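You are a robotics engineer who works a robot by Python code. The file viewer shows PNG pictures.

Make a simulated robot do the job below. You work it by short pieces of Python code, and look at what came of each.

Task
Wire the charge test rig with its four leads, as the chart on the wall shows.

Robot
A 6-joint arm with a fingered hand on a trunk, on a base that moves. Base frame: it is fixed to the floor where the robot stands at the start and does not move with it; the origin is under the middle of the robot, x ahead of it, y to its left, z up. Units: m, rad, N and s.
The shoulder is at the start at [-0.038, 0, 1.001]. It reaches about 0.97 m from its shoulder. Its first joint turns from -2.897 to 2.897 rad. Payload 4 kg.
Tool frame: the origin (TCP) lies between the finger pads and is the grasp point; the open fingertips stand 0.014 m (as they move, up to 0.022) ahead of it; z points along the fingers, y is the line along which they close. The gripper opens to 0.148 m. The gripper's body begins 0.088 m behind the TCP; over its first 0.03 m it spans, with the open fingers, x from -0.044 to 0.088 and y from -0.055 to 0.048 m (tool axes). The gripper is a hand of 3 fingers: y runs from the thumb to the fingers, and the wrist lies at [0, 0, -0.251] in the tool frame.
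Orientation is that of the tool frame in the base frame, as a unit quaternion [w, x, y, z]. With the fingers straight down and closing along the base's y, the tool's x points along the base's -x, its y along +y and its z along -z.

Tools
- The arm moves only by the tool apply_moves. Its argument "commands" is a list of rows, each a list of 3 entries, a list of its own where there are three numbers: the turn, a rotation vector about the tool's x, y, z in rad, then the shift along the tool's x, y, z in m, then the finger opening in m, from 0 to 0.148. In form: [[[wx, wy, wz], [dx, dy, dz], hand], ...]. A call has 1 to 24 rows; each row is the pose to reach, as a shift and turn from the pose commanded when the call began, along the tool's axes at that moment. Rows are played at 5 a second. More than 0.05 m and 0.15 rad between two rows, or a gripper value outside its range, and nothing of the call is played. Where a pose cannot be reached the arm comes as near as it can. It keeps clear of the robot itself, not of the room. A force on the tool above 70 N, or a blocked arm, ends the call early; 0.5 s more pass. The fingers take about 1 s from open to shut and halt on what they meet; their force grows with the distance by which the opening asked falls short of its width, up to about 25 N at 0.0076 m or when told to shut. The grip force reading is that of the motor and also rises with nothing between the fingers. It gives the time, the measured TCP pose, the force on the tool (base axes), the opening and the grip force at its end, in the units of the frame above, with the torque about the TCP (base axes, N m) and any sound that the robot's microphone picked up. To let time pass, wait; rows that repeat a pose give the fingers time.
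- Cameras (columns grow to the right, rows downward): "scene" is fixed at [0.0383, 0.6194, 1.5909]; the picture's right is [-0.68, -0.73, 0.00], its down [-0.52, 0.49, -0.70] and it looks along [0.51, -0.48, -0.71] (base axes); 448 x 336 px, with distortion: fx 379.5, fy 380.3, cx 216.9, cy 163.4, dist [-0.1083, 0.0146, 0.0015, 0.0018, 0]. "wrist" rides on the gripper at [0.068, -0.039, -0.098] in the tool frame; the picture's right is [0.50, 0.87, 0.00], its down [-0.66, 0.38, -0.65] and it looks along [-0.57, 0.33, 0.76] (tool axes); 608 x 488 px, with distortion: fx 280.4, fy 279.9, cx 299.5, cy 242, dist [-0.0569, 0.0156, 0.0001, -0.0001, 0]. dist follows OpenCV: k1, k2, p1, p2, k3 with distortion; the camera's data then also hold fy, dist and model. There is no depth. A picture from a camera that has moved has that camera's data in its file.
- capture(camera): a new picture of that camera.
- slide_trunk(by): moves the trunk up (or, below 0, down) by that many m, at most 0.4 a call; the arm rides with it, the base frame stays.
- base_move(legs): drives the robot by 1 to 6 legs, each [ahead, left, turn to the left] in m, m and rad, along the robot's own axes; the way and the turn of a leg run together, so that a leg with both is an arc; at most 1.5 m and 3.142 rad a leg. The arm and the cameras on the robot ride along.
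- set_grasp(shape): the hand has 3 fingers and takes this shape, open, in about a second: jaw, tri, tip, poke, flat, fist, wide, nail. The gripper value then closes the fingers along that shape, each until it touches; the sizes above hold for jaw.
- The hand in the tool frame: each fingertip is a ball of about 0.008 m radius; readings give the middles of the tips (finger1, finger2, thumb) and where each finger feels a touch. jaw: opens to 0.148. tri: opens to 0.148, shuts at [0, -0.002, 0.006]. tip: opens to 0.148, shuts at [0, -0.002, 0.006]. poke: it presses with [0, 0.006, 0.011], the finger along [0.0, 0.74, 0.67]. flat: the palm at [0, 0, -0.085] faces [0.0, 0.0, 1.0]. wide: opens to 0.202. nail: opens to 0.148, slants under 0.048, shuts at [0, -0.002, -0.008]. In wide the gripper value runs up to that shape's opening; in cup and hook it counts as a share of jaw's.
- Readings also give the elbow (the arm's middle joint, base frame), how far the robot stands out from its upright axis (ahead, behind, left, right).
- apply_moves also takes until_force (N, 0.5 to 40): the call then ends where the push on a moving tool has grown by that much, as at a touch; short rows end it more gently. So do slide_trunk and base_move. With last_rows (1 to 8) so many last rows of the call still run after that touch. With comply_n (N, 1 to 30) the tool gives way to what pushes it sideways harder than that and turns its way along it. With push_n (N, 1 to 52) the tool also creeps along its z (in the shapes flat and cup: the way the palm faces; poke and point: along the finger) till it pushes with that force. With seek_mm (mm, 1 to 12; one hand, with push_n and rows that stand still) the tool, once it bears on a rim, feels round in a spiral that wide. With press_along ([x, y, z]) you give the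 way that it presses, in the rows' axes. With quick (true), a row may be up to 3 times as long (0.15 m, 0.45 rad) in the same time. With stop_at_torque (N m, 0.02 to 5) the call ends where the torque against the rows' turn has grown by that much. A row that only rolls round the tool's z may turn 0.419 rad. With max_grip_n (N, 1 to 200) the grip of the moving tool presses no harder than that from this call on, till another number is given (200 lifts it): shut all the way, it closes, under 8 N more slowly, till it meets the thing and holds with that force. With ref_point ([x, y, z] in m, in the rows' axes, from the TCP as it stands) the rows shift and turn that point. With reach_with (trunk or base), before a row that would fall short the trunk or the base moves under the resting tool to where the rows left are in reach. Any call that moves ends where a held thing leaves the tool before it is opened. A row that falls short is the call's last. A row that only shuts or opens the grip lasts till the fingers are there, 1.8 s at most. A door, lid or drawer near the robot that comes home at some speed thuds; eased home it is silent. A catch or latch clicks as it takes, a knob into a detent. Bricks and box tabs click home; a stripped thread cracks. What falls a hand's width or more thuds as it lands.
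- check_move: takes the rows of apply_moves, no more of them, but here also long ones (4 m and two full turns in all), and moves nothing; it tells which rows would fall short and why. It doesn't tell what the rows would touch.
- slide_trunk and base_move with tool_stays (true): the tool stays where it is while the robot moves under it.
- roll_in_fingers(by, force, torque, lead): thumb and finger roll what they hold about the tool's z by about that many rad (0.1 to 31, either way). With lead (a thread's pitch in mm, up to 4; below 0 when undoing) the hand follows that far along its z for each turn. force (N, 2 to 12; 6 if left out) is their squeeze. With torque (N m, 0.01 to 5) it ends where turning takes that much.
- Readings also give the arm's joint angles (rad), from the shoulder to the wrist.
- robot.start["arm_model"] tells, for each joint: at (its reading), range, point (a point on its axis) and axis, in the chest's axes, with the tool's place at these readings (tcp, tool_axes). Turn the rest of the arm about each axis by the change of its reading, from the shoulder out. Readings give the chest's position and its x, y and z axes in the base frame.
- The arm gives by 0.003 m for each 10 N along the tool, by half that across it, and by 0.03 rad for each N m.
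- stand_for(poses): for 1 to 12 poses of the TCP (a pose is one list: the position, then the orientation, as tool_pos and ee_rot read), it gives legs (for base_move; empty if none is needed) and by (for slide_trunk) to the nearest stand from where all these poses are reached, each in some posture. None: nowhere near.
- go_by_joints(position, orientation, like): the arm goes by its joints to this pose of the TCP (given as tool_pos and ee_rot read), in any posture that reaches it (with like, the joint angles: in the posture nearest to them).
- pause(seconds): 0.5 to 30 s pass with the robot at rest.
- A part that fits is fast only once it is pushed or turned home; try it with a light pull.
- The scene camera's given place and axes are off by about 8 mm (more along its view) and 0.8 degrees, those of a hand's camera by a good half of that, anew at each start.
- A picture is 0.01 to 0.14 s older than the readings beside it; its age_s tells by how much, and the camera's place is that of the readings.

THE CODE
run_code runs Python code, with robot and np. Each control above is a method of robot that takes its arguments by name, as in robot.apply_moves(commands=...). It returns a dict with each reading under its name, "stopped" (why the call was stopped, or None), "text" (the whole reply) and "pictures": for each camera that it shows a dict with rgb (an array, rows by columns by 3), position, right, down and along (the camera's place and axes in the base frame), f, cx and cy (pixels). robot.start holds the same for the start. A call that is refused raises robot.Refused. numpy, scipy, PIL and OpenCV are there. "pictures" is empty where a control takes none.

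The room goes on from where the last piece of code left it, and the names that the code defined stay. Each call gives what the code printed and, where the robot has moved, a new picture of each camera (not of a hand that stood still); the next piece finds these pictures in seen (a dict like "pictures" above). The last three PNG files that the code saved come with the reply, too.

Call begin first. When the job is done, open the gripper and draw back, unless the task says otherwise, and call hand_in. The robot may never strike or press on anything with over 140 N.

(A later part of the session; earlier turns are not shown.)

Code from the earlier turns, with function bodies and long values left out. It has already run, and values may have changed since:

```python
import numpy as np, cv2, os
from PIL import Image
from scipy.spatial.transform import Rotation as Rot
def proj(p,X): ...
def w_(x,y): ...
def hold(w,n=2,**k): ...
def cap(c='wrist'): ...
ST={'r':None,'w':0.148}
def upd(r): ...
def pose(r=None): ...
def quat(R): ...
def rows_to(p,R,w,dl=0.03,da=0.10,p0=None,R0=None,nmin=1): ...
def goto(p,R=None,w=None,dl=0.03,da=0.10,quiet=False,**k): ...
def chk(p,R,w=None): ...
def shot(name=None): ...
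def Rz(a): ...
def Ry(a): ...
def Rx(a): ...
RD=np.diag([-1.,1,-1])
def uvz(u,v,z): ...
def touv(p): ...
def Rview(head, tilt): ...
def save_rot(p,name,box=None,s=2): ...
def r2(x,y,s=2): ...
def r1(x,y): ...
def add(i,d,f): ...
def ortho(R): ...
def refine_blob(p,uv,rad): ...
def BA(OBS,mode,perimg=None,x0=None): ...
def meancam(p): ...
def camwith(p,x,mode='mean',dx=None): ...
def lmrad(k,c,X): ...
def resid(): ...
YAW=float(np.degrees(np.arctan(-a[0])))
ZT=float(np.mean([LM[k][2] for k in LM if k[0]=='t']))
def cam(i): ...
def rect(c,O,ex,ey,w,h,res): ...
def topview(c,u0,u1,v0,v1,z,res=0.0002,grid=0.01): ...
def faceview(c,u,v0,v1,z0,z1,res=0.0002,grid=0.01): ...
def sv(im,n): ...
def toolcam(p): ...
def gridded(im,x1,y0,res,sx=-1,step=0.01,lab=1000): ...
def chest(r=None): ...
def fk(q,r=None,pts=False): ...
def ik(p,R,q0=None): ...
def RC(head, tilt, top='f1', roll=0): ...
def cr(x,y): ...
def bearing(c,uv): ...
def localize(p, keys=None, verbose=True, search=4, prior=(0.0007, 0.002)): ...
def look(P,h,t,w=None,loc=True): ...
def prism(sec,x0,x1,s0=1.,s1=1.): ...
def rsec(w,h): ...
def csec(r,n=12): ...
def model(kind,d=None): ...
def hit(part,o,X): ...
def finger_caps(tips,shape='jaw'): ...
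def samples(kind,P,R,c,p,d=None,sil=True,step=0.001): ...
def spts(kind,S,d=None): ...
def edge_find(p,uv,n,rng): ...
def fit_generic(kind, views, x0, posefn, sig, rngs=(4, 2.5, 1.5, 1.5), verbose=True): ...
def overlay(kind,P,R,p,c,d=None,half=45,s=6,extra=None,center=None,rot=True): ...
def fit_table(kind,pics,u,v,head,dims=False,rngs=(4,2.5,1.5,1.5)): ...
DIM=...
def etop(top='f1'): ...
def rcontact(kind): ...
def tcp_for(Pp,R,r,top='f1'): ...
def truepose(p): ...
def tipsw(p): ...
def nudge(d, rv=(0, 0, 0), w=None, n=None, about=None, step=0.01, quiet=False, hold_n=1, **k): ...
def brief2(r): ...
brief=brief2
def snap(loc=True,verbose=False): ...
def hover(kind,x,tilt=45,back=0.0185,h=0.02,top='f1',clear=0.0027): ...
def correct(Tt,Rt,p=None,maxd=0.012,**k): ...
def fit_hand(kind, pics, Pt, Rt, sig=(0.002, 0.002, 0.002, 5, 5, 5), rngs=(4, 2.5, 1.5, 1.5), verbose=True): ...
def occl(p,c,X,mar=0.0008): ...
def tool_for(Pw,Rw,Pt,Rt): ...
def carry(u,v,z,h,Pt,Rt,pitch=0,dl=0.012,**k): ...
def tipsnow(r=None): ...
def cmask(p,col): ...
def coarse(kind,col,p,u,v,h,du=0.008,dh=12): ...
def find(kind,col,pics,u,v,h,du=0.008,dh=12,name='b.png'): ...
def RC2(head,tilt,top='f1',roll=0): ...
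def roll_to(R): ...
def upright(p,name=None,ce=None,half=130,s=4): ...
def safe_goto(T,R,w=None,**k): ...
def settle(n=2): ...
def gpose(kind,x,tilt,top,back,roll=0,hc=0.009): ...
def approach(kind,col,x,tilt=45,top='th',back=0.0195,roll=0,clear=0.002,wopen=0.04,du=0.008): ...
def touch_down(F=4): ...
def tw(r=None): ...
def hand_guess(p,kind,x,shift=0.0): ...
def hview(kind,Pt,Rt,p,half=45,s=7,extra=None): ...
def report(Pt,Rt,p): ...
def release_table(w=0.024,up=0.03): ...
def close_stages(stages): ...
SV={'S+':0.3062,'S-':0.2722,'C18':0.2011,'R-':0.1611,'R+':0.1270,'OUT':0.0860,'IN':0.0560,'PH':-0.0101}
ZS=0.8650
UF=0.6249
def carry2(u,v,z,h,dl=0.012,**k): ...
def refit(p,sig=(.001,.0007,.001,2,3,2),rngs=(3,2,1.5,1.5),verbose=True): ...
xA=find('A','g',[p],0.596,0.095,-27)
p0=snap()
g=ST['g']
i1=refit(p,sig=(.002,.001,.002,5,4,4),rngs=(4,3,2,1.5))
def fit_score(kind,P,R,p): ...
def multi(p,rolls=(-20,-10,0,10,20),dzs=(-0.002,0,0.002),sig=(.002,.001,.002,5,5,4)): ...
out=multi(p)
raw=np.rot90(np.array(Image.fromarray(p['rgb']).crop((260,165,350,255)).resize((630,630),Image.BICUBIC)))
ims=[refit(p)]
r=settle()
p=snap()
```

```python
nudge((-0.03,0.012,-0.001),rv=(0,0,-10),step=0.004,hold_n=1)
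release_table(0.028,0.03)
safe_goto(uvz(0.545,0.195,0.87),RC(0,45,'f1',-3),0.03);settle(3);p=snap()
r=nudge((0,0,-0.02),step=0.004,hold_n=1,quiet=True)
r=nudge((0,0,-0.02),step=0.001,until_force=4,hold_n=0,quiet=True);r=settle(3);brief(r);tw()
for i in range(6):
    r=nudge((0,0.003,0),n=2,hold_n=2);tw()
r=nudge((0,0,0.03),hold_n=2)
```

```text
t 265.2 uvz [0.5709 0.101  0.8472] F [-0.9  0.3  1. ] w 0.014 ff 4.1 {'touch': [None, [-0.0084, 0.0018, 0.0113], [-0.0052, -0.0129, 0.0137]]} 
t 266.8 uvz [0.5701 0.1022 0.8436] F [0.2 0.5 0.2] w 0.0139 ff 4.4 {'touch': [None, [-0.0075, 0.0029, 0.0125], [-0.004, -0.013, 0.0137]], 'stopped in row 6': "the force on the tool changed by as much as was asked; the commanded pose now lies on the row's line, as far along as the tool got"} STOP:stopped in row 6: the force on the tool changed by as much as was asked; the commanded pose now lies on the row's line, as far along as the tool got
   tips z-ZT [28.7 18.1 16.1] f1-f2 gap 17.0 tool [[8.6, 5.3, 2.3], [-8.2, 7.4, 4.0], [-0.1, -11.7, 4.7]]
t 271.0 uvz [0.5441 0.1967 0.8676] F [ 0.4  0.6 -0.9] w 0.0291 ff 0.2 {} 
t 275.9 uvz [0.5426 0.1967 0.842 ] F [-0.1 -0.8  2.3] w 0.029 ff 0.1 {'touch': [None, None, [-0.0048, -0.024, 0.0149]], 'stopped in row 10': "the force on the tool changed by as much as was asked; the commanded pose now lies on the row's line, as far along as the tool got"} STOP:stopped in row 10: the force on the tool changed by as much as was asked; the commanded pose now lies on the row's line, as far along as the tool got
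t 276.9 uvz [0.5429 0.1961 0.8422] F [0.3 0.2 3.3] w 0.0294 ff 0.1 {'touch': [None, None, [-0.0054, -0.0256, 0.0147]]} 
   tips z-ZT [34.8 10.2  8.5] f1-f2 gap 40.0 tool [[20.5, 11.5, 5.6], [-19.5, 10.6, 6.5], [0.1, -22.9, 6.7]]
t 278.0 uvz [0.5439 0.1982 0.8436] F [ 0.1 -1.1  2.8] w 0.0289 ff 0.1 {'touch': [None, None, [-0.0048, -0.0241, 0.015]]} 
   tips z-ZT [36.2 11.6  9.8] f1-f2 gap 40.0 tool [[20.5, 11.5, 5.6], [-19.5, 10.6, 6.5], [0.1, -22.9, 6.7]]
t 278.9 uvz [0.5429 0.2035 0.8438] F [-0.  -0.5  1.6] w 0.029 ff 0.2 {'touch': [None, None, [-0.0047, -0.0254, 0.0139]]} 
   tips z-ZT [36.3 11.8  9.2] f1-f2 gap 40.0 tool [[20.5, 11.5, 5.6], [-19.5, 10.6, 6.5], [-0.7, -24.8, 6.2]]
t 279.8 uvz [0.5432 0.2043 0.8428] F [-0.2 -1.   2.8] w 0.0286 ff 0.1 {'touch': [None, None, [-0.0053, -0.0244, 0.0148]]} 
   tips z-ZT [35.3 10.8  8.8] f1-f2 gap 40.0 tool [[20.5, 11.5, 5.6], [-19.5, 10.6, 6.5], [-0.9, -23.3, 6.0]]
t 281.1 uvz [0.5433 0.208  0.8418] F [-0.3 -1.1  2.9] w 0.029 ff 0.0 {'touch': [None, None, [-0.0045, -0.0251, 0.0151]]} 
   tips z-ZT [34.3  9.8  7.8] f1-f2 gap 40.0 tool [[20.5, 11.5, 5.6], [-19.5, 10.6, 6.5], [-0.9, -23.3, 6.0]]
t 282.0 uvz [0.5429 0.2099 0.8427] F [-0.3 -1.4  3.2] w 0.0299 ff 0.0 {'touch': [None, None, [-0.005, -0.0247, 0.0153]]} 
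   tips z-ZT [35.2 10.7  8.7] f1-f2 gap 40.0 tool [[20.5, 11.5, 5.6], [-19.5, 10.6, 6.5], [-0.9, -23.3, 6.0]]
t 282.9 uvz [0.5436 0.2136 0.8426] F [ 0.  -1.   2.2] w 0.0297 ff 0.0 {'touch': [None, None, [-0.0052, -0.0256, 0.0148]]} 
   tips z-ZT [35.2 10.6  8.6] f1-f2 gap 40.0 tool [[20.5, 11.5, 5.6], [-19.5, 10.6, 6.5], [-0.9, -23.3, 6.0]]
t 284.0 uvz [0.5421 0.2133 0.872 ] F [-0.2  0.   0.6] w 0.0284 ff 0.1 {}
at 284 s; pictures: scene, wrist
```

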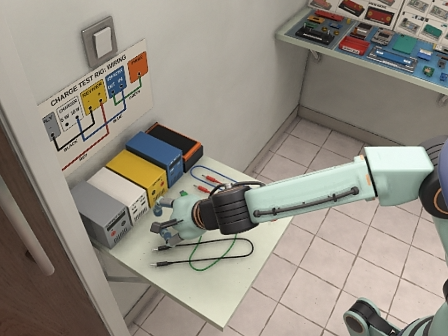

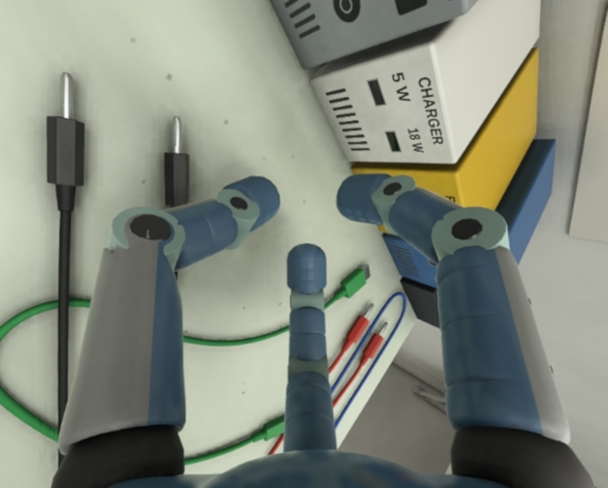

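```python
safe_goto(uvz(0.54,0.12,0.885),RC(-10,45,'f1'),0.05);settle(3);p=snap()
xA=find('A','g',[p],0.585,0.098,-14,du=0.010)
p=approach('A','g',xA,tilt=45,top='f1',back=0.0205,roll=1.5,wopen=0.036,clear=0.0018)
touch_down(3)
p0=snap()
r=nudge((0,0,-0.003),w=0.012,n=3,hold_n=4,max_grip_n=6);tw();p=snap()
g=ST['g'];ST['Pt'],ST['Rt']=hand_guess(p,'A',g['x'],0.001)
out=multi(p,rolls=(-10,0,10),dzs=(0,));ST['Pt'],ST['Rt']=out[0][3:];i1=refit(p)
r=nudge((0,0,0.008),step=0.002,hold_n=3);tw();r=upd(robot.pause(seconds=2));brief(r);tw();p=snap()
out=multi(p,rolls=(-10,0,10),dzs=(-0.003,0));ST['Pt'],ST['Rt']=out[0][3:];i2=refit(p)
sv(np.hstack([i1,i2]),'a.png')
```

```text
t 285.3 uvz [0.5434 0.1219 0.8876] F [-0.2 -0.1  0.3] w 0.0485 ff 0.2 {} 
fit n 142 rms 0.26 x [  0.5844   0.0966 -18.9114] sd [0.0001 0.0001 0.2304]
fit n 118 rms 0.27 x [  0.5843   0.0968 -18.901 ] sd [0.0001 0.0001 0.2524]
corr mm [-1.5 -1.2 -7.8] deg [ 0.4  0.  -0. ]
corr mm [ 0.7 -0.  -3.2] deg [-0.3  0.1  0.1]
left [ 0.1 -1.2  9. ] [-0.522, 0.304, 0.0, 1.567, -1.026, 0.576, 2.372]
   tips z-ZT [39.4 18.2 18.5] f1-f2 gap 33.3 tool [[16.9, 10.8, 5.5], [-16.4, 10.3, 5.9], [-0.1, -20.2, 5.7]]
t 294.3 uvz [0.5657 0.1016 0.8408] F [-0.7  1.1 -0.4] w 0.0235 ff 0.2 {'touch': [None, None, [-0.0046, -0.0204, 0.0149]], 'stopped in row 10': "the force on the tool changed by as much as was asked; the commanded pose now lies on the row's line, as far along as the tool got"} STOP:stopped in row 10: the force on the tool changed by as much as was asked; the commanded pose now lies on the row's line, as far along as the tool got
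t 295.0 uvz [0.5657 0.1014 0.8408] F [0.2 0.3 0.9] w 0.0243 ff 0.1 {'touch': [None, None, [-0.0046, -0.0221, 0.015]]} 
   tips z-ZT [30.9  9.7 10. ] f1-f2 gap 33.3 tool [[16.9, 10.8, 5.5], [-16.4, 10.3, 5.9], [-0.1, -20.2, 5.7]]
t 297.0 uvz [0.5651 0.1018 0.8384] F [-0.7  0.   1.8] w 0.0169 ff 6.6 {'touch': [None, [-0.0106, 0.0035, 0.0076], [-0.0041, -0.0109, 0.0067]]} 
   tips z-ZT [22.4  9.7 10. ] f1-f2 gap 20.4 tool [[6.5, 4.1, 1.8], [-12.8, 9.6, 5.3], [-0.1, -15.1, 4.6]]
fit n 86 rms 0.25 x [ 0.0001 -0.0008  0.0005  2.6212  1.6198  3.5335] sd [0.0003 0.0003 0.0006 1.373  0.7212 0.4704]
plug front uvz [0.5854 0.0943 0.8233] head/pitch(down+)/roll [-17.7   3.2  -4.3] 
 tips in plug frame mm [[-13.5, -1.4, 18.2], [-20.5, -14.3, 4.1], [-21.4, 13.3, 6.4]]
t 298.5 uvz [0.566  0.1012 0.8452] F [ 0. -0. -0.] w 0.0147 ff 3.4 {'touch': [None, [-0.0082, -0.0004, 0.009], [-0.0053, -0.0145, 0.0136]]} 
   tips z-ZT [29.5 18.6 16.8] f1-f2 gap 18.4 tool [[8.6, 5.0, 3.7], [-9.8, 5.6, 3.2], [0.1, -13.6, 5.5]]
t 300.5 uvz [0.566  0.1012 0.8452] F [-0.  -0.1 -0.2] w 0.0132 ff 2.9 {'touch': [None, [-0.0096, -0.0004, 0.0099], [-0.0055, -0.0143, 0.0137]]} 
   tips z-ZT [29.5 18.6 17.7] f1-f2 gap 18.4 tool [[8.6, 5.0, 3.7], [-9.8, 5.6, 3.2], [0.6, -12.8, 5.1]]
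fit n 56 rms 0.21 x [-0.      0.0001  0.0001 -0.2007  0.0861 -0.2504] sd [0.0004 0.0002 0.0007 1.2034 0.9205 0.631 ]
plug front uvz [0.5864 0.0945 0.8259] head/pitch(down+)/roll [-20.4   4.3 -18.6] 
 tips in plug frame mm [[-12.3, -8.3, 22.0], [-22.7, -13.8, 7.8], [-21.9, 6.6, 13.7]]
at 301 s; pictures: scene, wrist, b.png, a.png
```

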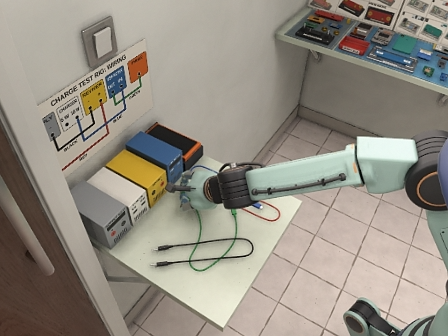

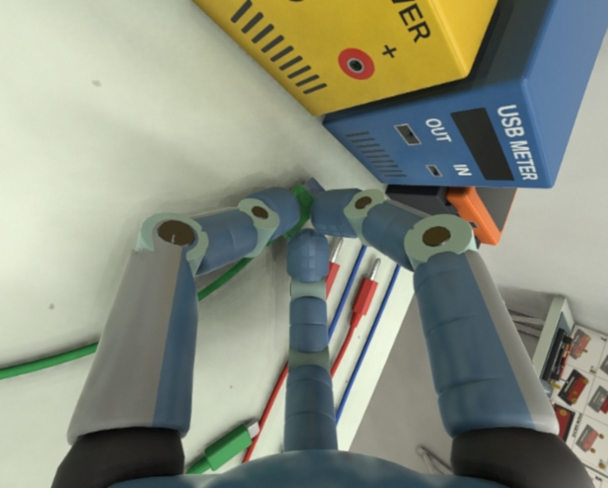

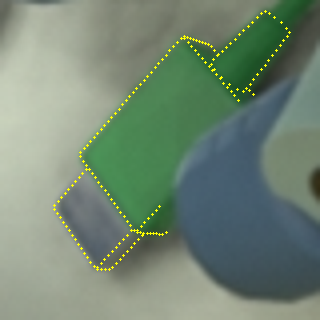

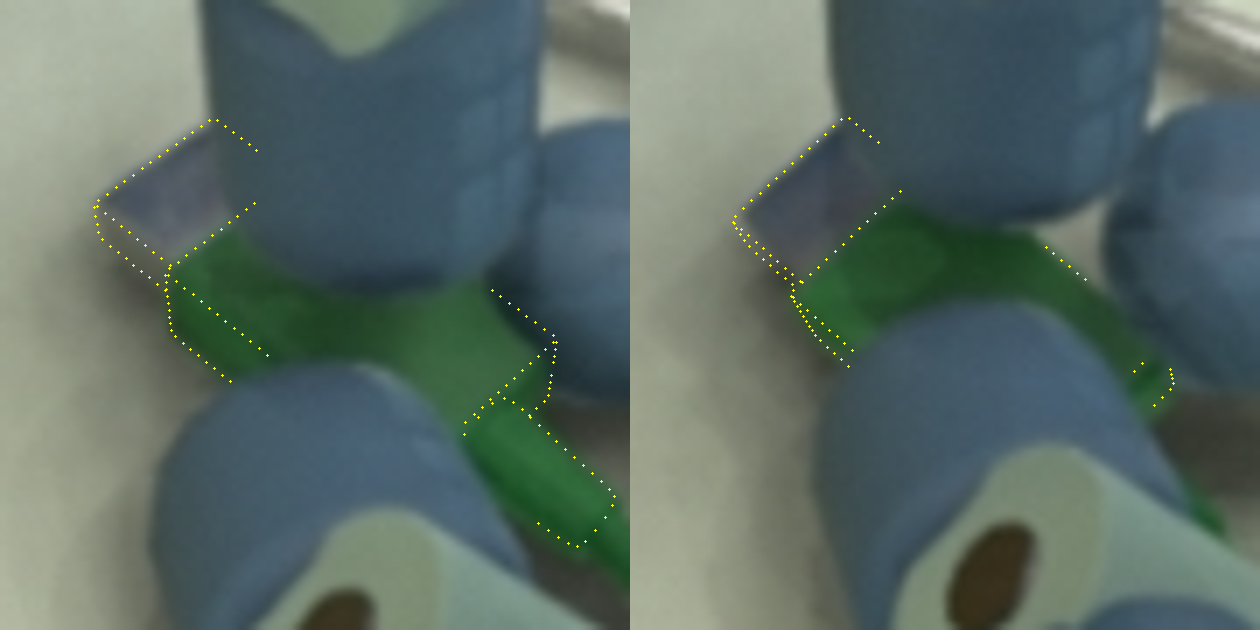

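```python
carry2(0.590,0.090,ZT+0.012,-5,dl=0.006);settle(2);tw();p=snap();i1=refit(p)
if ST['r']['finger_force']>1.5:
    carry2(UF-0.0092-0.006,SV['OUT'],ZS,0,dl=0.008);settle(3);tw();p=snap(verbose=True);i2=refit(p)
    sv(np.hstack([i1,i2]),'b.png');upright(p,'a.png',half=150,s=3.5);print(ST['r']['joint angles'])
```

```text
Traceback (most recent call last):
  File "code47", line 2, in <module>
    carry2(0.590,0.090,ZT+0.012,-5,dl=0.006);settle(2);tw();p=snap();i1=refit(p)
    ~~~~~~^^^^^^^^^^^^^^^^^^^^^^^^^^^^^^^^^^
  File "code40", line 5, in carry2
    return safe_goto(T,R,dl=dl,da=0.06,**k)
  File "code32", line 11, in safe_goto
    if 'every row' not in c: raise RuntimeError(c)
                             ^^^^^^^^^^^^^^^^^^^^^
RuntimeError: would fall short: row 3 (row 3: the arm can't take that pose from this posture; short by 0.004 m and 0.087 rad; another posture of the arm reaches the last pose; with reach_with the robot looks for a place from which the rows are in reach)
at 301 s; pictures: scene, wrist
```

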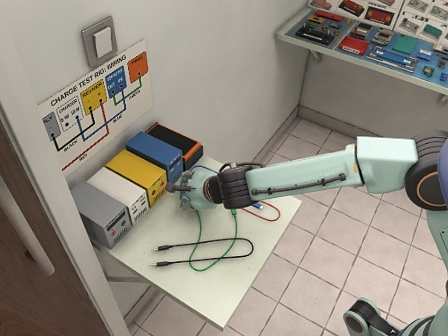

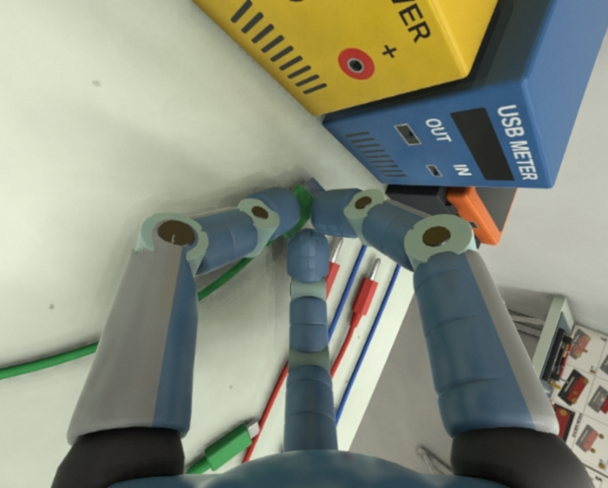

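```python
def ikpath(T,R,n=8,show=True):
    p0,R0=pose();q=np.array(ST['r']['joint angles']);rv=Rot.from_matrix(R0.T@R).as_rotvec();Q=[]
    for s in np.linspace(0,1,n+1)[1:]:
        q,e=ik(p0+(T-p0)*s,R0@Rot.from_rotvec(rv*s).as_matrix(),q);Q.append(q)
        if show: print(np.round(q,2),round(e,4))
    return np.array(Q)
T,R=tool_for(uvz(0.61,SV['OUT'],ZS),Rz(YAW),ST['Pt'],ST['Rt']);ikpath(T,R,6)
```

```text
[-0.48  0.28  0.    1.59 -0.96  0.46  2.29] 0.0
[-0.43  0.26  0.    1.61 -0.83  0.36  2.15] 0.0
[-0.39  0.24  0.    1.62 -0.59  0.27  1.9 ] 0.0
[-0.34  0.23  0.    1.62 -0.15  0.2   1.43] 0.0
[-0.29  0.23  0.    1.62  0.45  0.21  0.83] 0.0
[-0.24  0.24  0.    1.61  0.87  0.27  0.39] 0.0
at 301 s; pictures: none, as the robot has not moved
```

```python
def safe_goto(T,R,w=None,dl=0.03,da=0.10,quiet=False,**k):
    if w is None: w=ST['w']
    p0,R0=pose();Q=np.vstack([ST['r']['joint angles'],ikpath(T,R,8,False)])
    nq=int(np.ceil(np.abs(np.diff(Q,axis=0)).max()*8/0.16))
    for it in range(4):
        rows=rows_to(T,R,w,dl,da,nmin=min(nq,24) if it==0 else 1)
        c=robot.check_move(commands=rows[:24])['text'].split('\n')[0]
        if 'every row' not in c: raise RuntimeError(c)
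        ST['w']=w;r=upd(robot.apply_moves(commands=rows[:24],**k))
        if r['stopped']: brief(r);raise RuntimeError(r['stopped'])
        if len(rows)<=24: break
    if not quiet: brief(r)
    return r
carry2(0.590,0.090,ZT+0.012,-5,dl=0.006);settle(2);tw();p=snap();i1=refit(p)
if ST['r']['finger_force']>1.5:
    carry2(UF-0.0092-0.006,SV['OUT'],ZS,0,dl=0.008);settle(3);tw();p=snap(verbose=True);i2=refit(p)
    sv(np.hstack([i1,i2]),'b.png');upright(p,'a.png',half=150,s=3.5);print(ST['r']['joint angles'])
```

```text
t 304.1 uvz [0.5662 0.092  0.8486] F [-0.4 -0.8  0.5] w 0.0117 ff 0.1 {'stopped in row 16': 'the held thing left the tool; the commanded pose is now the measured one'} STOP:stopped in row 16: the held thing left the tool; the commanded pose is now the measured one
Traceback (most recent call last):
  File "code49", line 15, in <module>
    carry2(0.590,0.090,ZT+0.012,-5,dl=0.006);settle(2);tw();p=snap();i1=refit(p)
    ~~~~~~^^^^^^^^^^^^^^^^^^^^^^^^^^^^^^^^^^
  File "code40", line 5, in carry2
    return safe_goto(T,R,dl=dl,da=0.06,**k)
  File "code49", line 11, in safe_goto
    if r['stopped']: brief(r);raise RuntimeError(r['stopped'])
                              ^^^^^^^^^^^^^^^^^^^^^^^^^^^^^^^^
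RuntimeError: stopped in row 16: the held thing left the tool; the commanded pose is now the measured one
at 304 s; pictures: scene, wrist
```

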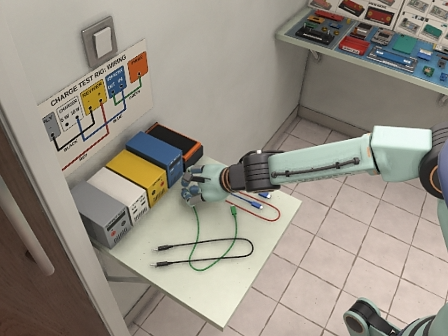

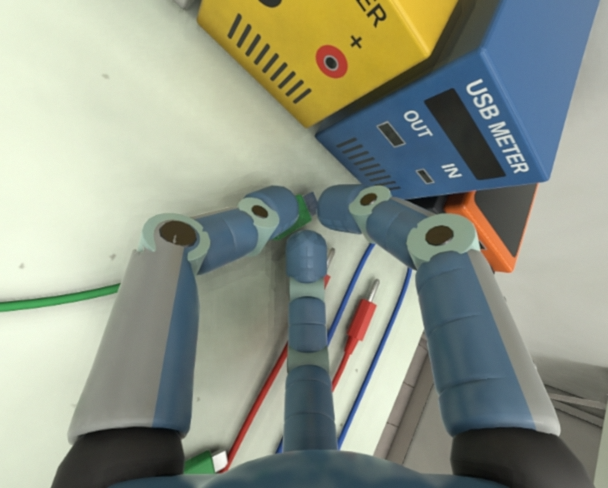

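```python
nudge((-0.02,0,0.05),w=0.04,hold_n=1,max_grip_n=200)
safe_goto(uvz(0.50,0.17,0.93),RC(0,20,'f1'),0.06)
safe_goto(uvz(0.50,0.22,0.93),Rz(YAW-50)@RD,0.06)
safe_goto(uvz(0.51,0.24,0.90),Rz(YAW+42)@RD,0.06);settle(3);p=snap(verbose=True)
xk1=find('B','k',[p],0.536,0.265,42,du=0.01,name='b.png')
xk2=find('B','k',[p],0.513,0.299,42,du=0.01,name='c.png')
sv(topview(cam(p),0.42,0.63,0.16,0.38,ZT+0.0,0.00025),'a.png')
```

```text
t 305.6 uvz [0.5475 0.0918 0.8989] F [-0.7  0.5 -0.4] w 0.0395 ff 0.2 {} 
t 308.1 uvz [0.5003 0.1688 0.9303] F [-0.9  0.4  0.9] w 0.0593 ff 0.1 {} 
Traceback (most recent call last):
  File "code50", line 4, in <module>
    safe_goto(uvz(0.50,0.22,0.93),Rz(YAW-50)@RD,0.06)
    ~~~~~~~~~^^^^^^^^^^^^^^^^^^^^^^^^^^^^^^^^^^^^^^^^
  File "code49", line 9, in safe_goto
    if 'every row' not in c: raise RuntimeError(c)
                             ^^^^^^^^^^^^^^^^^^^^^
RuntimeError: would fall short: row 18 (row 18: the arm is stretched; short by 0.002 m and 0.052 rad; the last pose is in reach with the trunk moved by 0.05 m; with reach_with the robot looks for a place from which the rows are in reach)
at 308 s; pictures: scene, wrist
```

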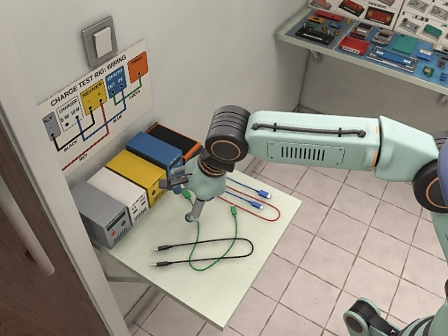

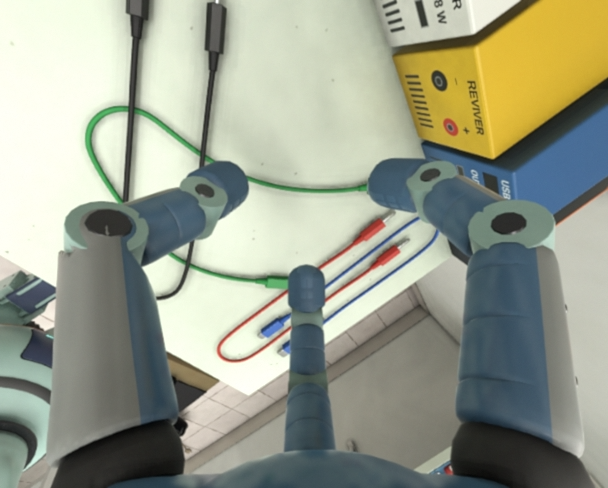

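```python
r=upd(robot.base_move(legs=[[0.075,0,0]],tool_stays=True));brief(r);print(r['robot x, y, heading'])
safe_goto(uvz(0.50,0.20,0.92),Rz(YAW-50)@RD,0.06)
safe_goto(uvz(0.505,0.24,0.89),Rz(YAW+42)@RD,0.06);settle(3);p=snap(verbose=True)
xk1=find('B','k',[p],0.536,0.265,42,du=0.01,name='b.png')
xk2=find('B','k',[p],0.513,0.299,42,du=0.01,name='c.png')
sv(topview(cam(p),0.42,0.63,0.16,0.38,ZT+0.0,0.00025),'a.png')
```

```text
t 310.2 uvz [0.4981 0.1697 0.9292] F [-0.1 -0.2 -0.1] w 0.0593 ff 0.1 {} 
[-0.0444, -0.0022, 0.005]
t 314.4 uvz [0.4995 0.1996 0.9208] F [-0.2  0.6  1. ] w 0.0593 ff 0.0 {} 
t 317.9 uvz [0.5068 0.2413 0.8901] F [-0.6 -0.2 -0.5] w 0.0593 ff 0.1 {} 
loc 4 dx [-0.0001  0.0001 -0.0007 -0.0001  0.0009 -0.0005] res {'S+': 0.1, 't5': 0.1, 't7': 0.1, 't8': 0.3}
fit n 132 rms 0.3 x [ 0.5341  0.2634 46.0713] sd [0.0001 0.0001 0.2051]
fit n 132 rms 0.3 x [ 0.5111  0.2968 41.455 ] sd [0.0001 0.0001 0.2144]
at 319 s; pictures: scene, wrist, b.png, c.png, a.png
```

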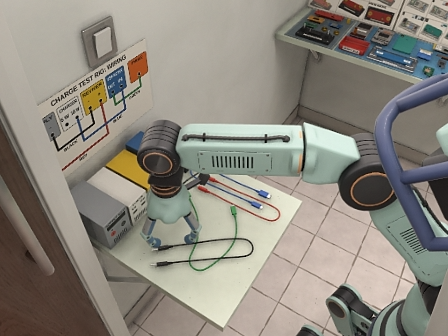

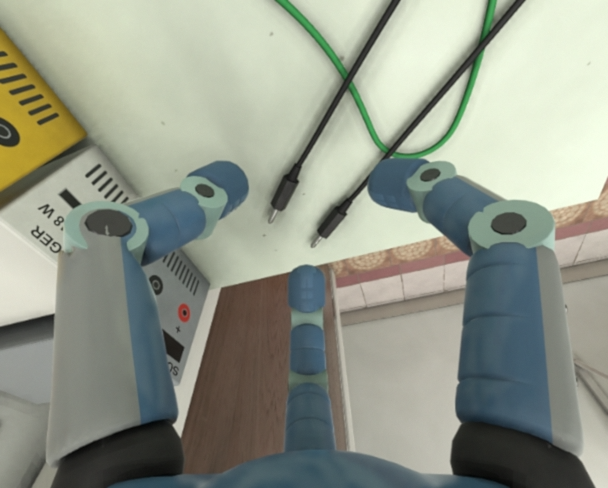

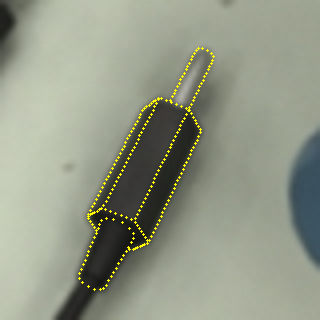

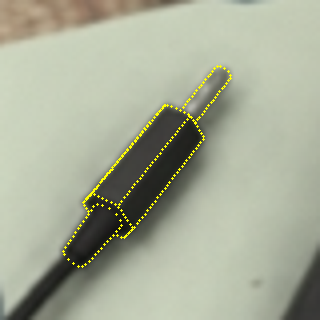

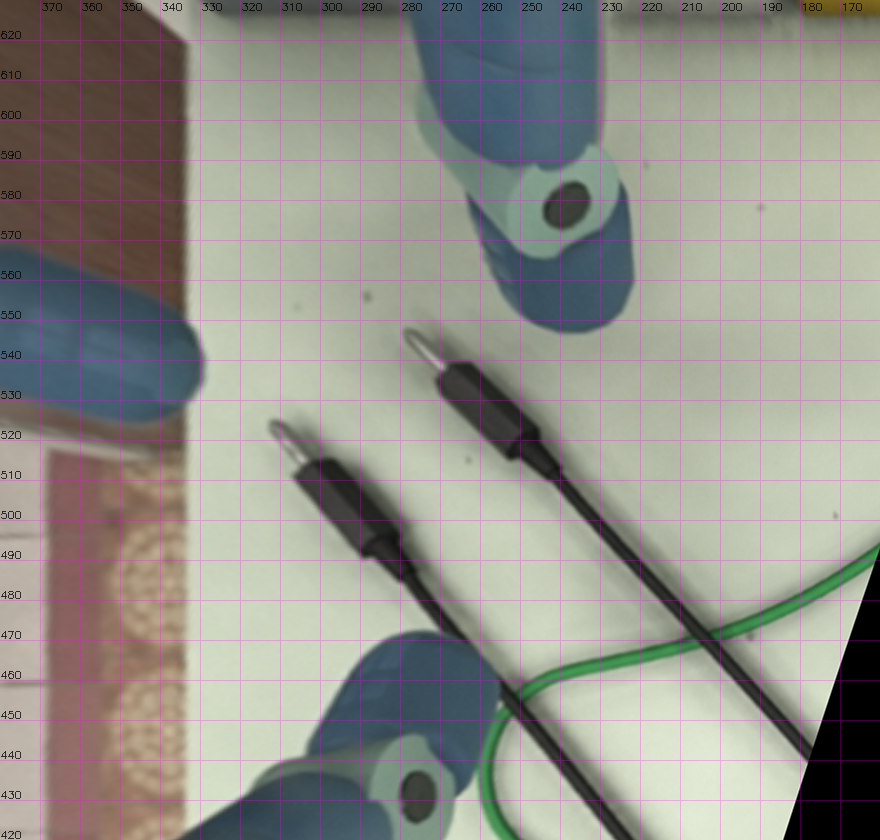

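```python
VL=0.3335
def npose(kind,x,flip=False,mid=0.012):
    r=(DIM[kind]['W']+0.016)/1.5
    R=Rz(YAW+x[2]+(180 if flip else 0))@RD;d=Rz(YAW+x[2])[:,0]
    return uvz(x[0],x[1],ZT)-mid*d+R[:,1]*r/4,R,2*((DIM[kind]['W']+0.008+0.016)/1.5-0.008)
def nail_down(kind,col,x,flip=False,mid=0.012):
    T,R,w=npose(kind,x,flip,mid)
    safe_goto(T+[0,0,0.045],R,0.05,quiet=True);upd(robot.set_grasp(shape='nail'));ST['w']=0.045;settle(4)
    p=snap();x=find(kind,col,[p],*x[:3],du=0.004,dh=6);T,R,w=npose(kind,x,flip,mid)
    ST['g']=dict(kind=kind,col=col,x=np.array(x[:3]),R=R,T=T,top='nail',w=w)
    correct(T+[0,0,0.022],R,p,maxd=0.04,w=w,quiet=True);settle(2)
    correct(T+[0,0,0.014],R,quiet=True,maxd=0.02)
    r=nudge((0,0,-0.02),step=0.001,until_force=3,hold_n=0,quiet=True);r=settle();brief(r);tw();return snap()
p0=nail_down('B','k',xk1)
r=upd(robot.apply_moves(commands=[[[0,0,0],[0,0,0],0.0]]*6,max_grip_n=5,push_n=3));ST['w']=0.0;brief(r);tw();p1=snap()
r=nudge((0,0,0.012),step=0.004,hold_n=3);tw();p=snap()
sv(np.hstack([np.array(Image.fromarray(q['rgb'][::-1,::-1]).crop((230,190,370,330)).resize((560,560),Image.BICUBIC)) for q in (p0,p1,p)]),'a.png')
```

```text
fit n 132 rms 0.29 x [ 0.5341  0.2631 45.6764] sd [0.0001 0.0001 0.2196]
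corr mm [  2.    0.3 -23.3] deg [ 0.1  0.1 -0.6]
few landmarks 2
corr mm [-0.4  0.9 -8.5] deg [ 0.1  0.  -0.1]
t 330.3 uvz [0.5252 0.2574 0.819 ] F [0.5 0.2 0.6] w 0.0306 ff 0.1 {'stopped in row 16': "the force on the tool changed by as much as was asked; the commanded pose now lies on the row's line, as far along as the tool got"} STOP:stopped in row 16: the force on the tool changed by as much as was asked; the commanded pose now lies on the row's line, as far along as the tool got
t 330.9 uvz [0.5251 0.2573 0.819 ] F [-0.  0.  0.] w 0.0306 ff 0.1 {} 
   tips z-ZT [7.2 7.2 8. ] f1-f2 gap 39.8 tool [[19.8, 10.8, -8.2], [-20.0, 10.8, -8.2], [-0.1, -22.6, -9.2]]
few landmarks 1
t 332.7 uvz [0.5256 0.2577 0.8186] F [-0.3 -0.2  3. ] w 0.015 ff 4.8 {'touch': [[0.0107, 0.002, -0.007], [-0.0089, -0.0002, -0.006], [-0.0003, -0.0103, -0.0058]]} 
   tips z-ZT [8.3 8.5 7.5] f1-f2 gap 18.3 tool [[9.5, 7.1, -9.8], [-8.8, 7.0, -9.9], [0.2, -16.2, -9.1]]
few landmarks 1
t 334.0 uvz [0.524  0.2584 0.8295] F [ 0.5 -0.4  0.1] w 0.0143 ff 5.1 {'touch': [[0.009, 0.0, -0.0046], [-0.0074, -0.0002, -0.0052], [0.0006, -0.01, -0.0053]]} 
   tips z-ZT [19.2 19.4 17.4] f1-f2 gap 18.3 tool [[9.5, 7.1, -9.8], [-8.8, 7.0, -9.9], [-0.1, -15.5, -8.1]]
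few landmarks 2
at 334 s; pictures: scene, wrist, b.png, a.png
```

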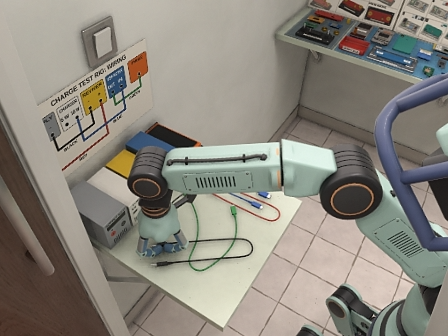

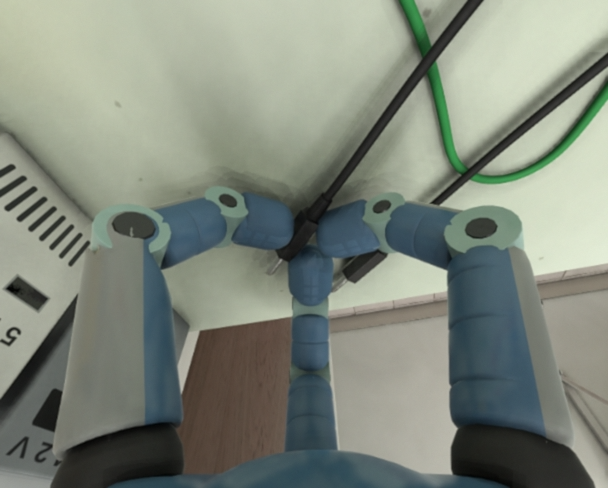

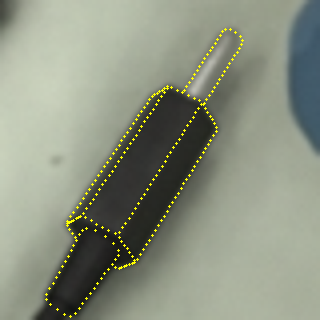

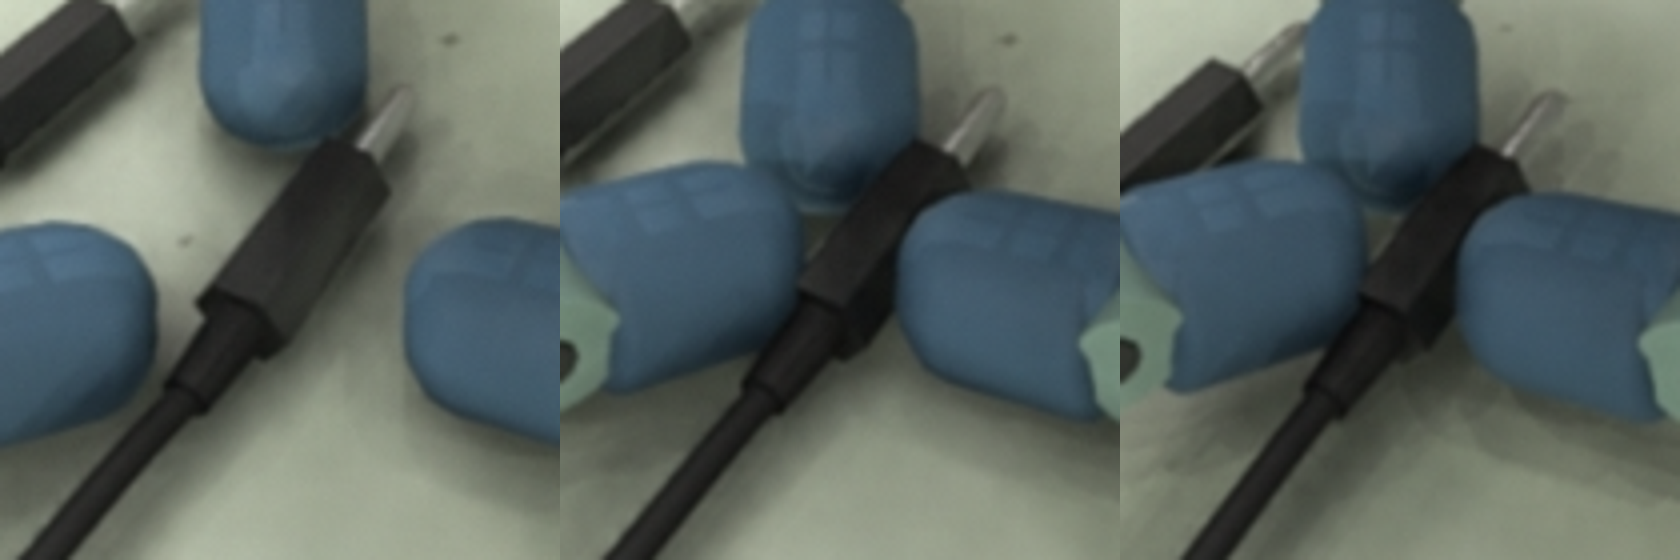

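```python
def nail_carry(u,v,h,z,mid=0.012,flip=False,**k):
    T,R,_=npose(ST['g']['kind'],(u,v,h),flip,mid);return safe_goto(T+[0,0,z],R,dl=0.012,da=0.08,**k)
def nail_put(w=0.034):
    r=nudge((0,0,-0.018),step=0.001,until_force=2,hold_n=0,quiet=True);tw()
    r=nudge((0,0,0),w=w,n=1,hold_n=4,quiet=True)
    r=nudge((0,0,0.04),hold_n=2,quiet=True);return snap()
nudge((0,0,0.008),hold_n=0,quiet=True)
nail_carry(0.574,0.316,25,0.018)
nail_carry(0.574,0.316,25,0.008)
p=nail_put()
x=find('B','k',[p],0.574,0.316,25);sv(topview(cam(p),0.45,0.63,0.20,0.38,ZT+0.0,0.00025),'a.png')
```

```text
t 337.3 uvz [0.5611 0.3137 0.8386] F [-0.2  0.5  0.4] w 0.0144 ff 4.8 {'touch': [[0.008, -0.0005, -0.0052], [-0.0075, 0.0007, -0.0055], [0.0004, -0.01, -0.0049]]} 
t 338.1 uvz [0.5605 0.3148 0.8276] F [-0.2  0.8 -0.1] w 0.0144 ff 5.1 {'touch': [[0.0075, -0.0006, -0.0041], [-0.0083, -0.0003, -0.0056], [0.0003, -0.0095, -0.0054]]} 
t 340.9 uvz [0.5612 0.3155 0.8193] F [0.3 0.7 0. ] w 0.014 ff 5.1 {'touch': [[0.0087, 0.0002, -0.0046], [-0.0083, 0.0, -0.0044], [-0.0001, -0.0097, -0.0057]], 'stopped in row 11': "the force on the tool changed by as much as was asked; the commanded pose now lies on the row's line, as far along as the tool got"} STOP:stopped in row 11: the force on the tool changed by as much as was asked; the commanded pose now lies on the row's line, as far along as the tool got
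   tips z-ZT [9.  9.1 7.8] f1-f2 gap 18.3 tool [[9.5, 7.1, -9.8], [-8.8, 7.0, -9.9], [-0.3, -15.9, -8.6]]
fit n 132 rms 0.28 x [ 0.5706  0.3108 35.382 ] sd [0.0003 0.0003 0.4278]
at 344 s; pictures: scene, wrist, b.png, a.png
```

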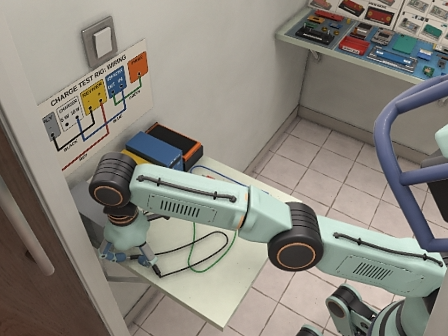

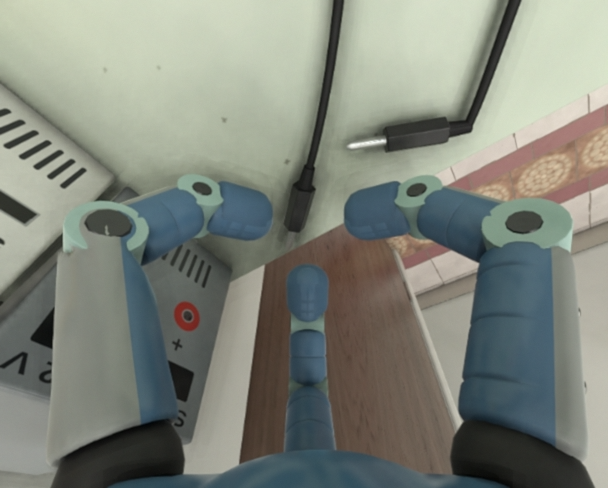

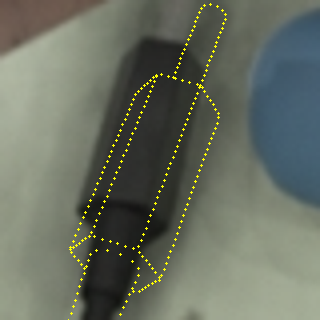

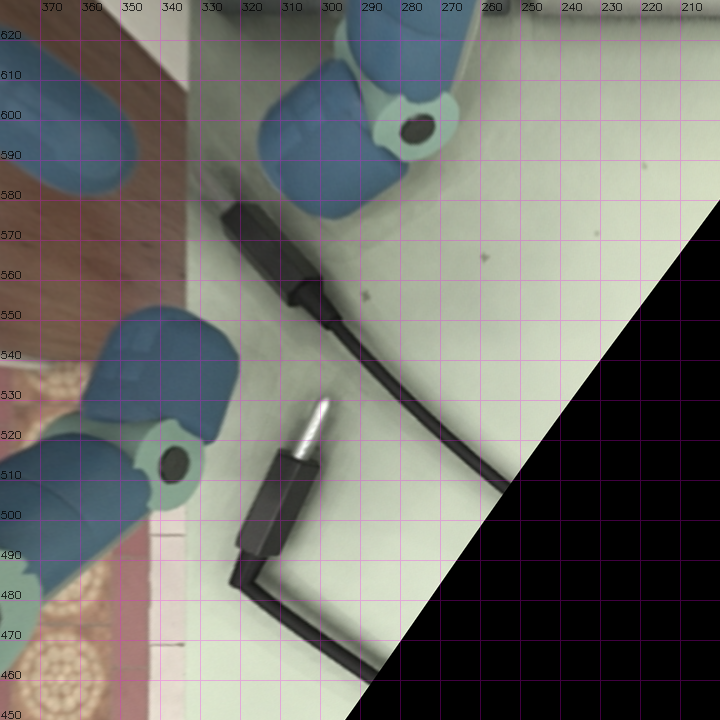

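```python
x,im=fit_table('B',[p],0.5745,0.3165,42,rngs=(3,2,1.5,1.5));sv(im,'c.png');xk1=x
def base_to(xb):
    d=xb-ST['r']['robot x, y, heading'][0]
    if abs(d)>0.01:
        r=upd(robot.base_move(legs=[[float(d),0,0]],tool_stays=True));print('base',r['robot x, y, heading'],r['stopped'])
nudge((-0.04,-0.04,0.03),hold_n=0,quiet=True)
upd(robot.set_grasp(shape='jaw'));ST['w']=0.04
safe_goto(uvz(0.52,0.26,0.90),Rz(YAW-35)@RD,0.04)
safe_goto(uvz(0.52,0.26,0.90),RC(40,30,'f1'),0.04)
base_to(-0.13)
T,R=gpose('B',xk1,45,'f1',0.019,1.5);ikpath(T,R,3)
for h,ro in((20,-8),(5,-16)):
    T2,R2=gpose('B',(0.575,0.329,h),45,'f1',0.019,ro);print(ik(T2,R2))
```

```text
fit n 130 rms 0.18 x [ 0.5727  0.3167 41.6934] sd [0.0001 0.0001 0.2205]
t 349.1 uvz [0.5195 0.2594 0.9029] F [-0.4  0.2  0.1] w 0.0414 ff 0.0 {} 
t 352.4 uvz [0.5192 0.2589 0.8973] F [-0.1 -0.7 -0.1] w 0.0384 ff 0.2 {} 
base [-0.1291, 0.003, 0.0] None
[-0.56  0.38  0.    1.28  0.19  0.73  0.51] 0.0
[-0.55  0.4   0.    1.33  0.32  0.59  0.39] 0.0
[-0.54  0.44  0.    1.36  0.51  0.47  0.2 ] 0.0
(array([-0.7528,  0.4494,  0.    ,  1.4045, -0.8451,  0.4371,  1.7287]), np.float64(2.9949352616743054e-07))
(array([-0.8719,  0.5642,  0.    ,  1.2506, -1.1055,  0.8041,  2.0702]), np.float64(2.1467154635574333e-07))
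at 355 s; pictures: scene, wrist, c.png
```

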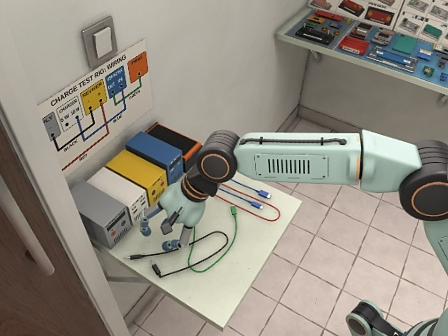

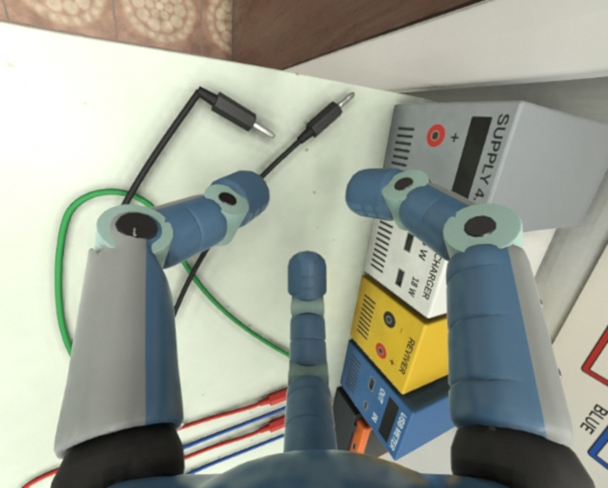

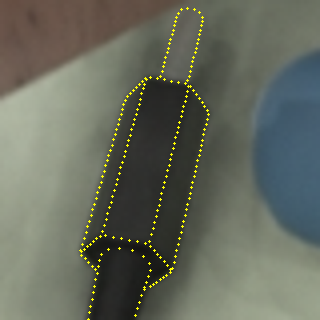

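```python
p=approach('B','k',xk1,tilt=45,top='f1',back=0.018,roll=1.5,wopen=0.034,clear=0.002,du=0.003)
touch_down(3)
r=nudge((0,0,-0.002),w=0.012,n=3,hold_n=3,max_grip_n=3);tw();p1=snap()
g=ST['g']
def plug_from_tool(o,R,g):
    Pw=uvz(g['x'][0],g['x'][1],ZT+DIM[g['kind']]['H']/2);return R.T@(Pw-o),R.T@Rz(YAW+g['x'][2])
ST['Pt'],ST['Rt']=plug_from_tool(*truepose(p1),g)
# commanded height keeps the light preload: move relative
def drag_to(u,v,h,step=0.003):
    o,R=pose();P=o+R@ST['Pt'];Rw=Rz(YAW).T@R@ST['Rt'];h0=np.degrees(np.arctan2(Rw[1,0],Rw[0,0]))
    d=np.array([u,v,0])-touv(P);d[2]=0
    n=min(22,max(int(np.linalg.norm(d)/step),int(abs(h-h0)/2),2))
    return nudge(d,(0,0,h-h0),about=P,n=n,hold_n=2)
r=drag_to(0.578,VL-0.004+0.018*np.sin(np.radians(12)),12);tw();p=snap()
sv(np.hstack([upright(p1,half=100,s=3),upright(p,half=100,s=3)]),'a.png');print(ST['r']['joint angles'])
```

```text
fit n 103 rms 0.31 x [ 0.5726  0.3167 41.9594] sd [0.0001 0.0001 0.1847]
corr mm [-1.   0.9 -7. ] deg [-0.2 -0.1  0.1]
corr mm [ 0.9  0.6 -4.6] deg [0.3 0.2 0.2]
left [-0.3  0.9  8.8] [-0.546, 0.436, 0.0, 1.349, 0.501, 0.496, 0.206]
   tips z-ZT [35.9 16.7 18. ] f1-f2 gap 29.9 tool [[14.9, 8.0, 5.7], [-15.0, 7.8, 6.2], [-0.5, -17.9, 5.2]]
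t 363.4 uvz [0.5583 0.3071 0.8392] F [-0.4  0.1  1.4] w 0.0195 ff 0.2 {'touch': [None, None, [-0.0055, -0.0193, 0.0153]], 'stopped in row 12': "the force on the tool changed by as much as was asked; the commanded pose now lies on the row's line, as far along as the tool got"} STOP:stopped in row 12: the force on the tool changed by as much as was asked; the commanded pose now lies on the row's line, as far along as the tool got
t 364.2 uvz [0.558  0.307  0.8395] F [-0.2 -0.   0.9] w 0.0178 ff 0.0 {'touch': [None, None, [-0.0041, -0.0184, 0.0149]]} 
   tips z-ZT [27.4  7.3  8.6] f1-f2 gap 31.1 tool [[14.9, 8.0, 5.7], [-16.2, 8.6, 6.8], [-0.8, -17.7, 6.3]]
t 365.2 uvz [0.5591 0.3055 0.8385] F [ 1.3 -0.3  0.4] w 0.0141 ff 3.2 {'touch': [None, [-0.0103, -0.0012, 0.0066], [-0.0041, -0.0076, 0.0071]], 'stopped in row 3': 'the held thing left the tool; the commanded pose is now the measured one'} STOP:stopped in row 3: the held thing left the tool; the commanded pose is now the measured one
   tips z-ZT [23.2 11.6 10.8] f1-f2 gap 19.1 tool [[9.3, 4.9, 3.7], [-9.7, 6.4, 4.0], [-0.9, -11.9, 4.5]]
few landmarks 2
t 368.5 uvz [0.5594 0.3304 0.8389] F [ 0.2 -0.7  1.2] w 0.0135 ff 3.3 {'touch': [None, [-0.0088, -0.0002, 0.0063], [-0.0035, -0.0063, 0.0074]]} 
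   tips z-ZT [23.5 12.3 12. ] f1-f2 gap 18.2 tool [[9.1, 4.7, 3.6], [-8.9, 7.4, 4.7], [0.2, -11.1, 4.7]]
[-0.749, 0.464, 0.0, 1.377, -0.763, 0.431, 1.862]
at 369 s; pictures: scene, wrist, b.png, a.png
```

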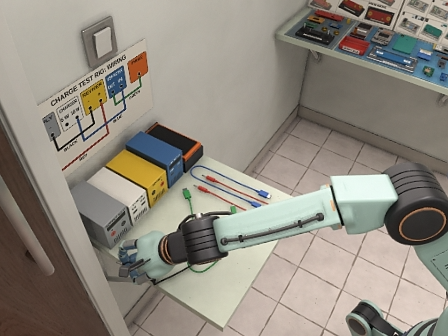

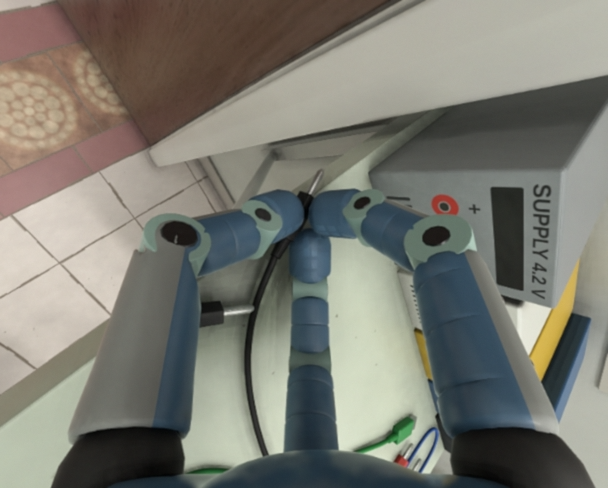

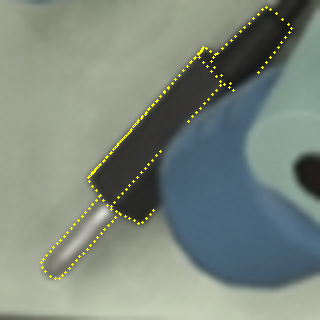

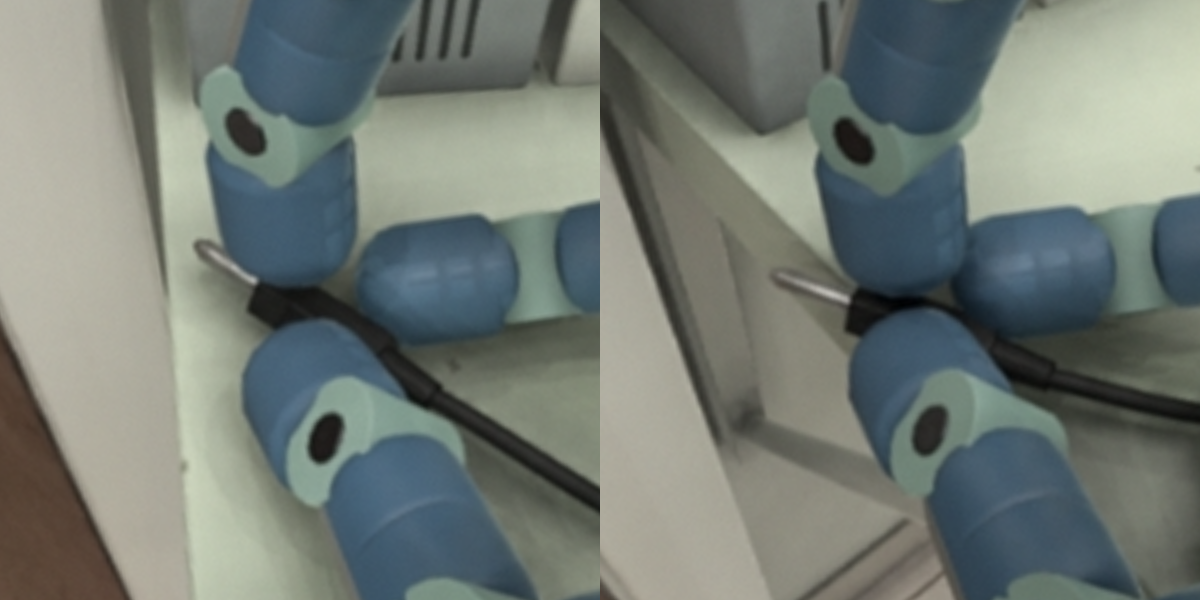

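```python
c=cam(p)
sv(topview(c,0.52,0.61,0.29,0.37,ZT+0.005,0.0001),'a.png')
best=None
for h in (22,30,38):
    x,im=fit_table('B',[p],0.5765,0.339,h,rngs=(5,3,2,1.5))
sv(im,'b.png');print(tipsw(p))
```

```text
fit n 84 rms 0.29 x [ 0.5759  0.338  28.8918] sd [0.0001 0.0001 0.3029]
fit n 87 rms 0.24 x [ 0.5752  0.339  30.8817] sd [0.0001 0.0001 0.3444]
fit n 88 rms 0.27 x [ 0.5754  0.3389 31.7045] sd [0.0001 0.0001 0.403 ]
[[0.5706 0.3325 0.8431]
 [0.5639 0.3197 0.832 ]
 [0.5585 0.3396 0.8316]]
at 369 s; pictures: a.png, b.png
```

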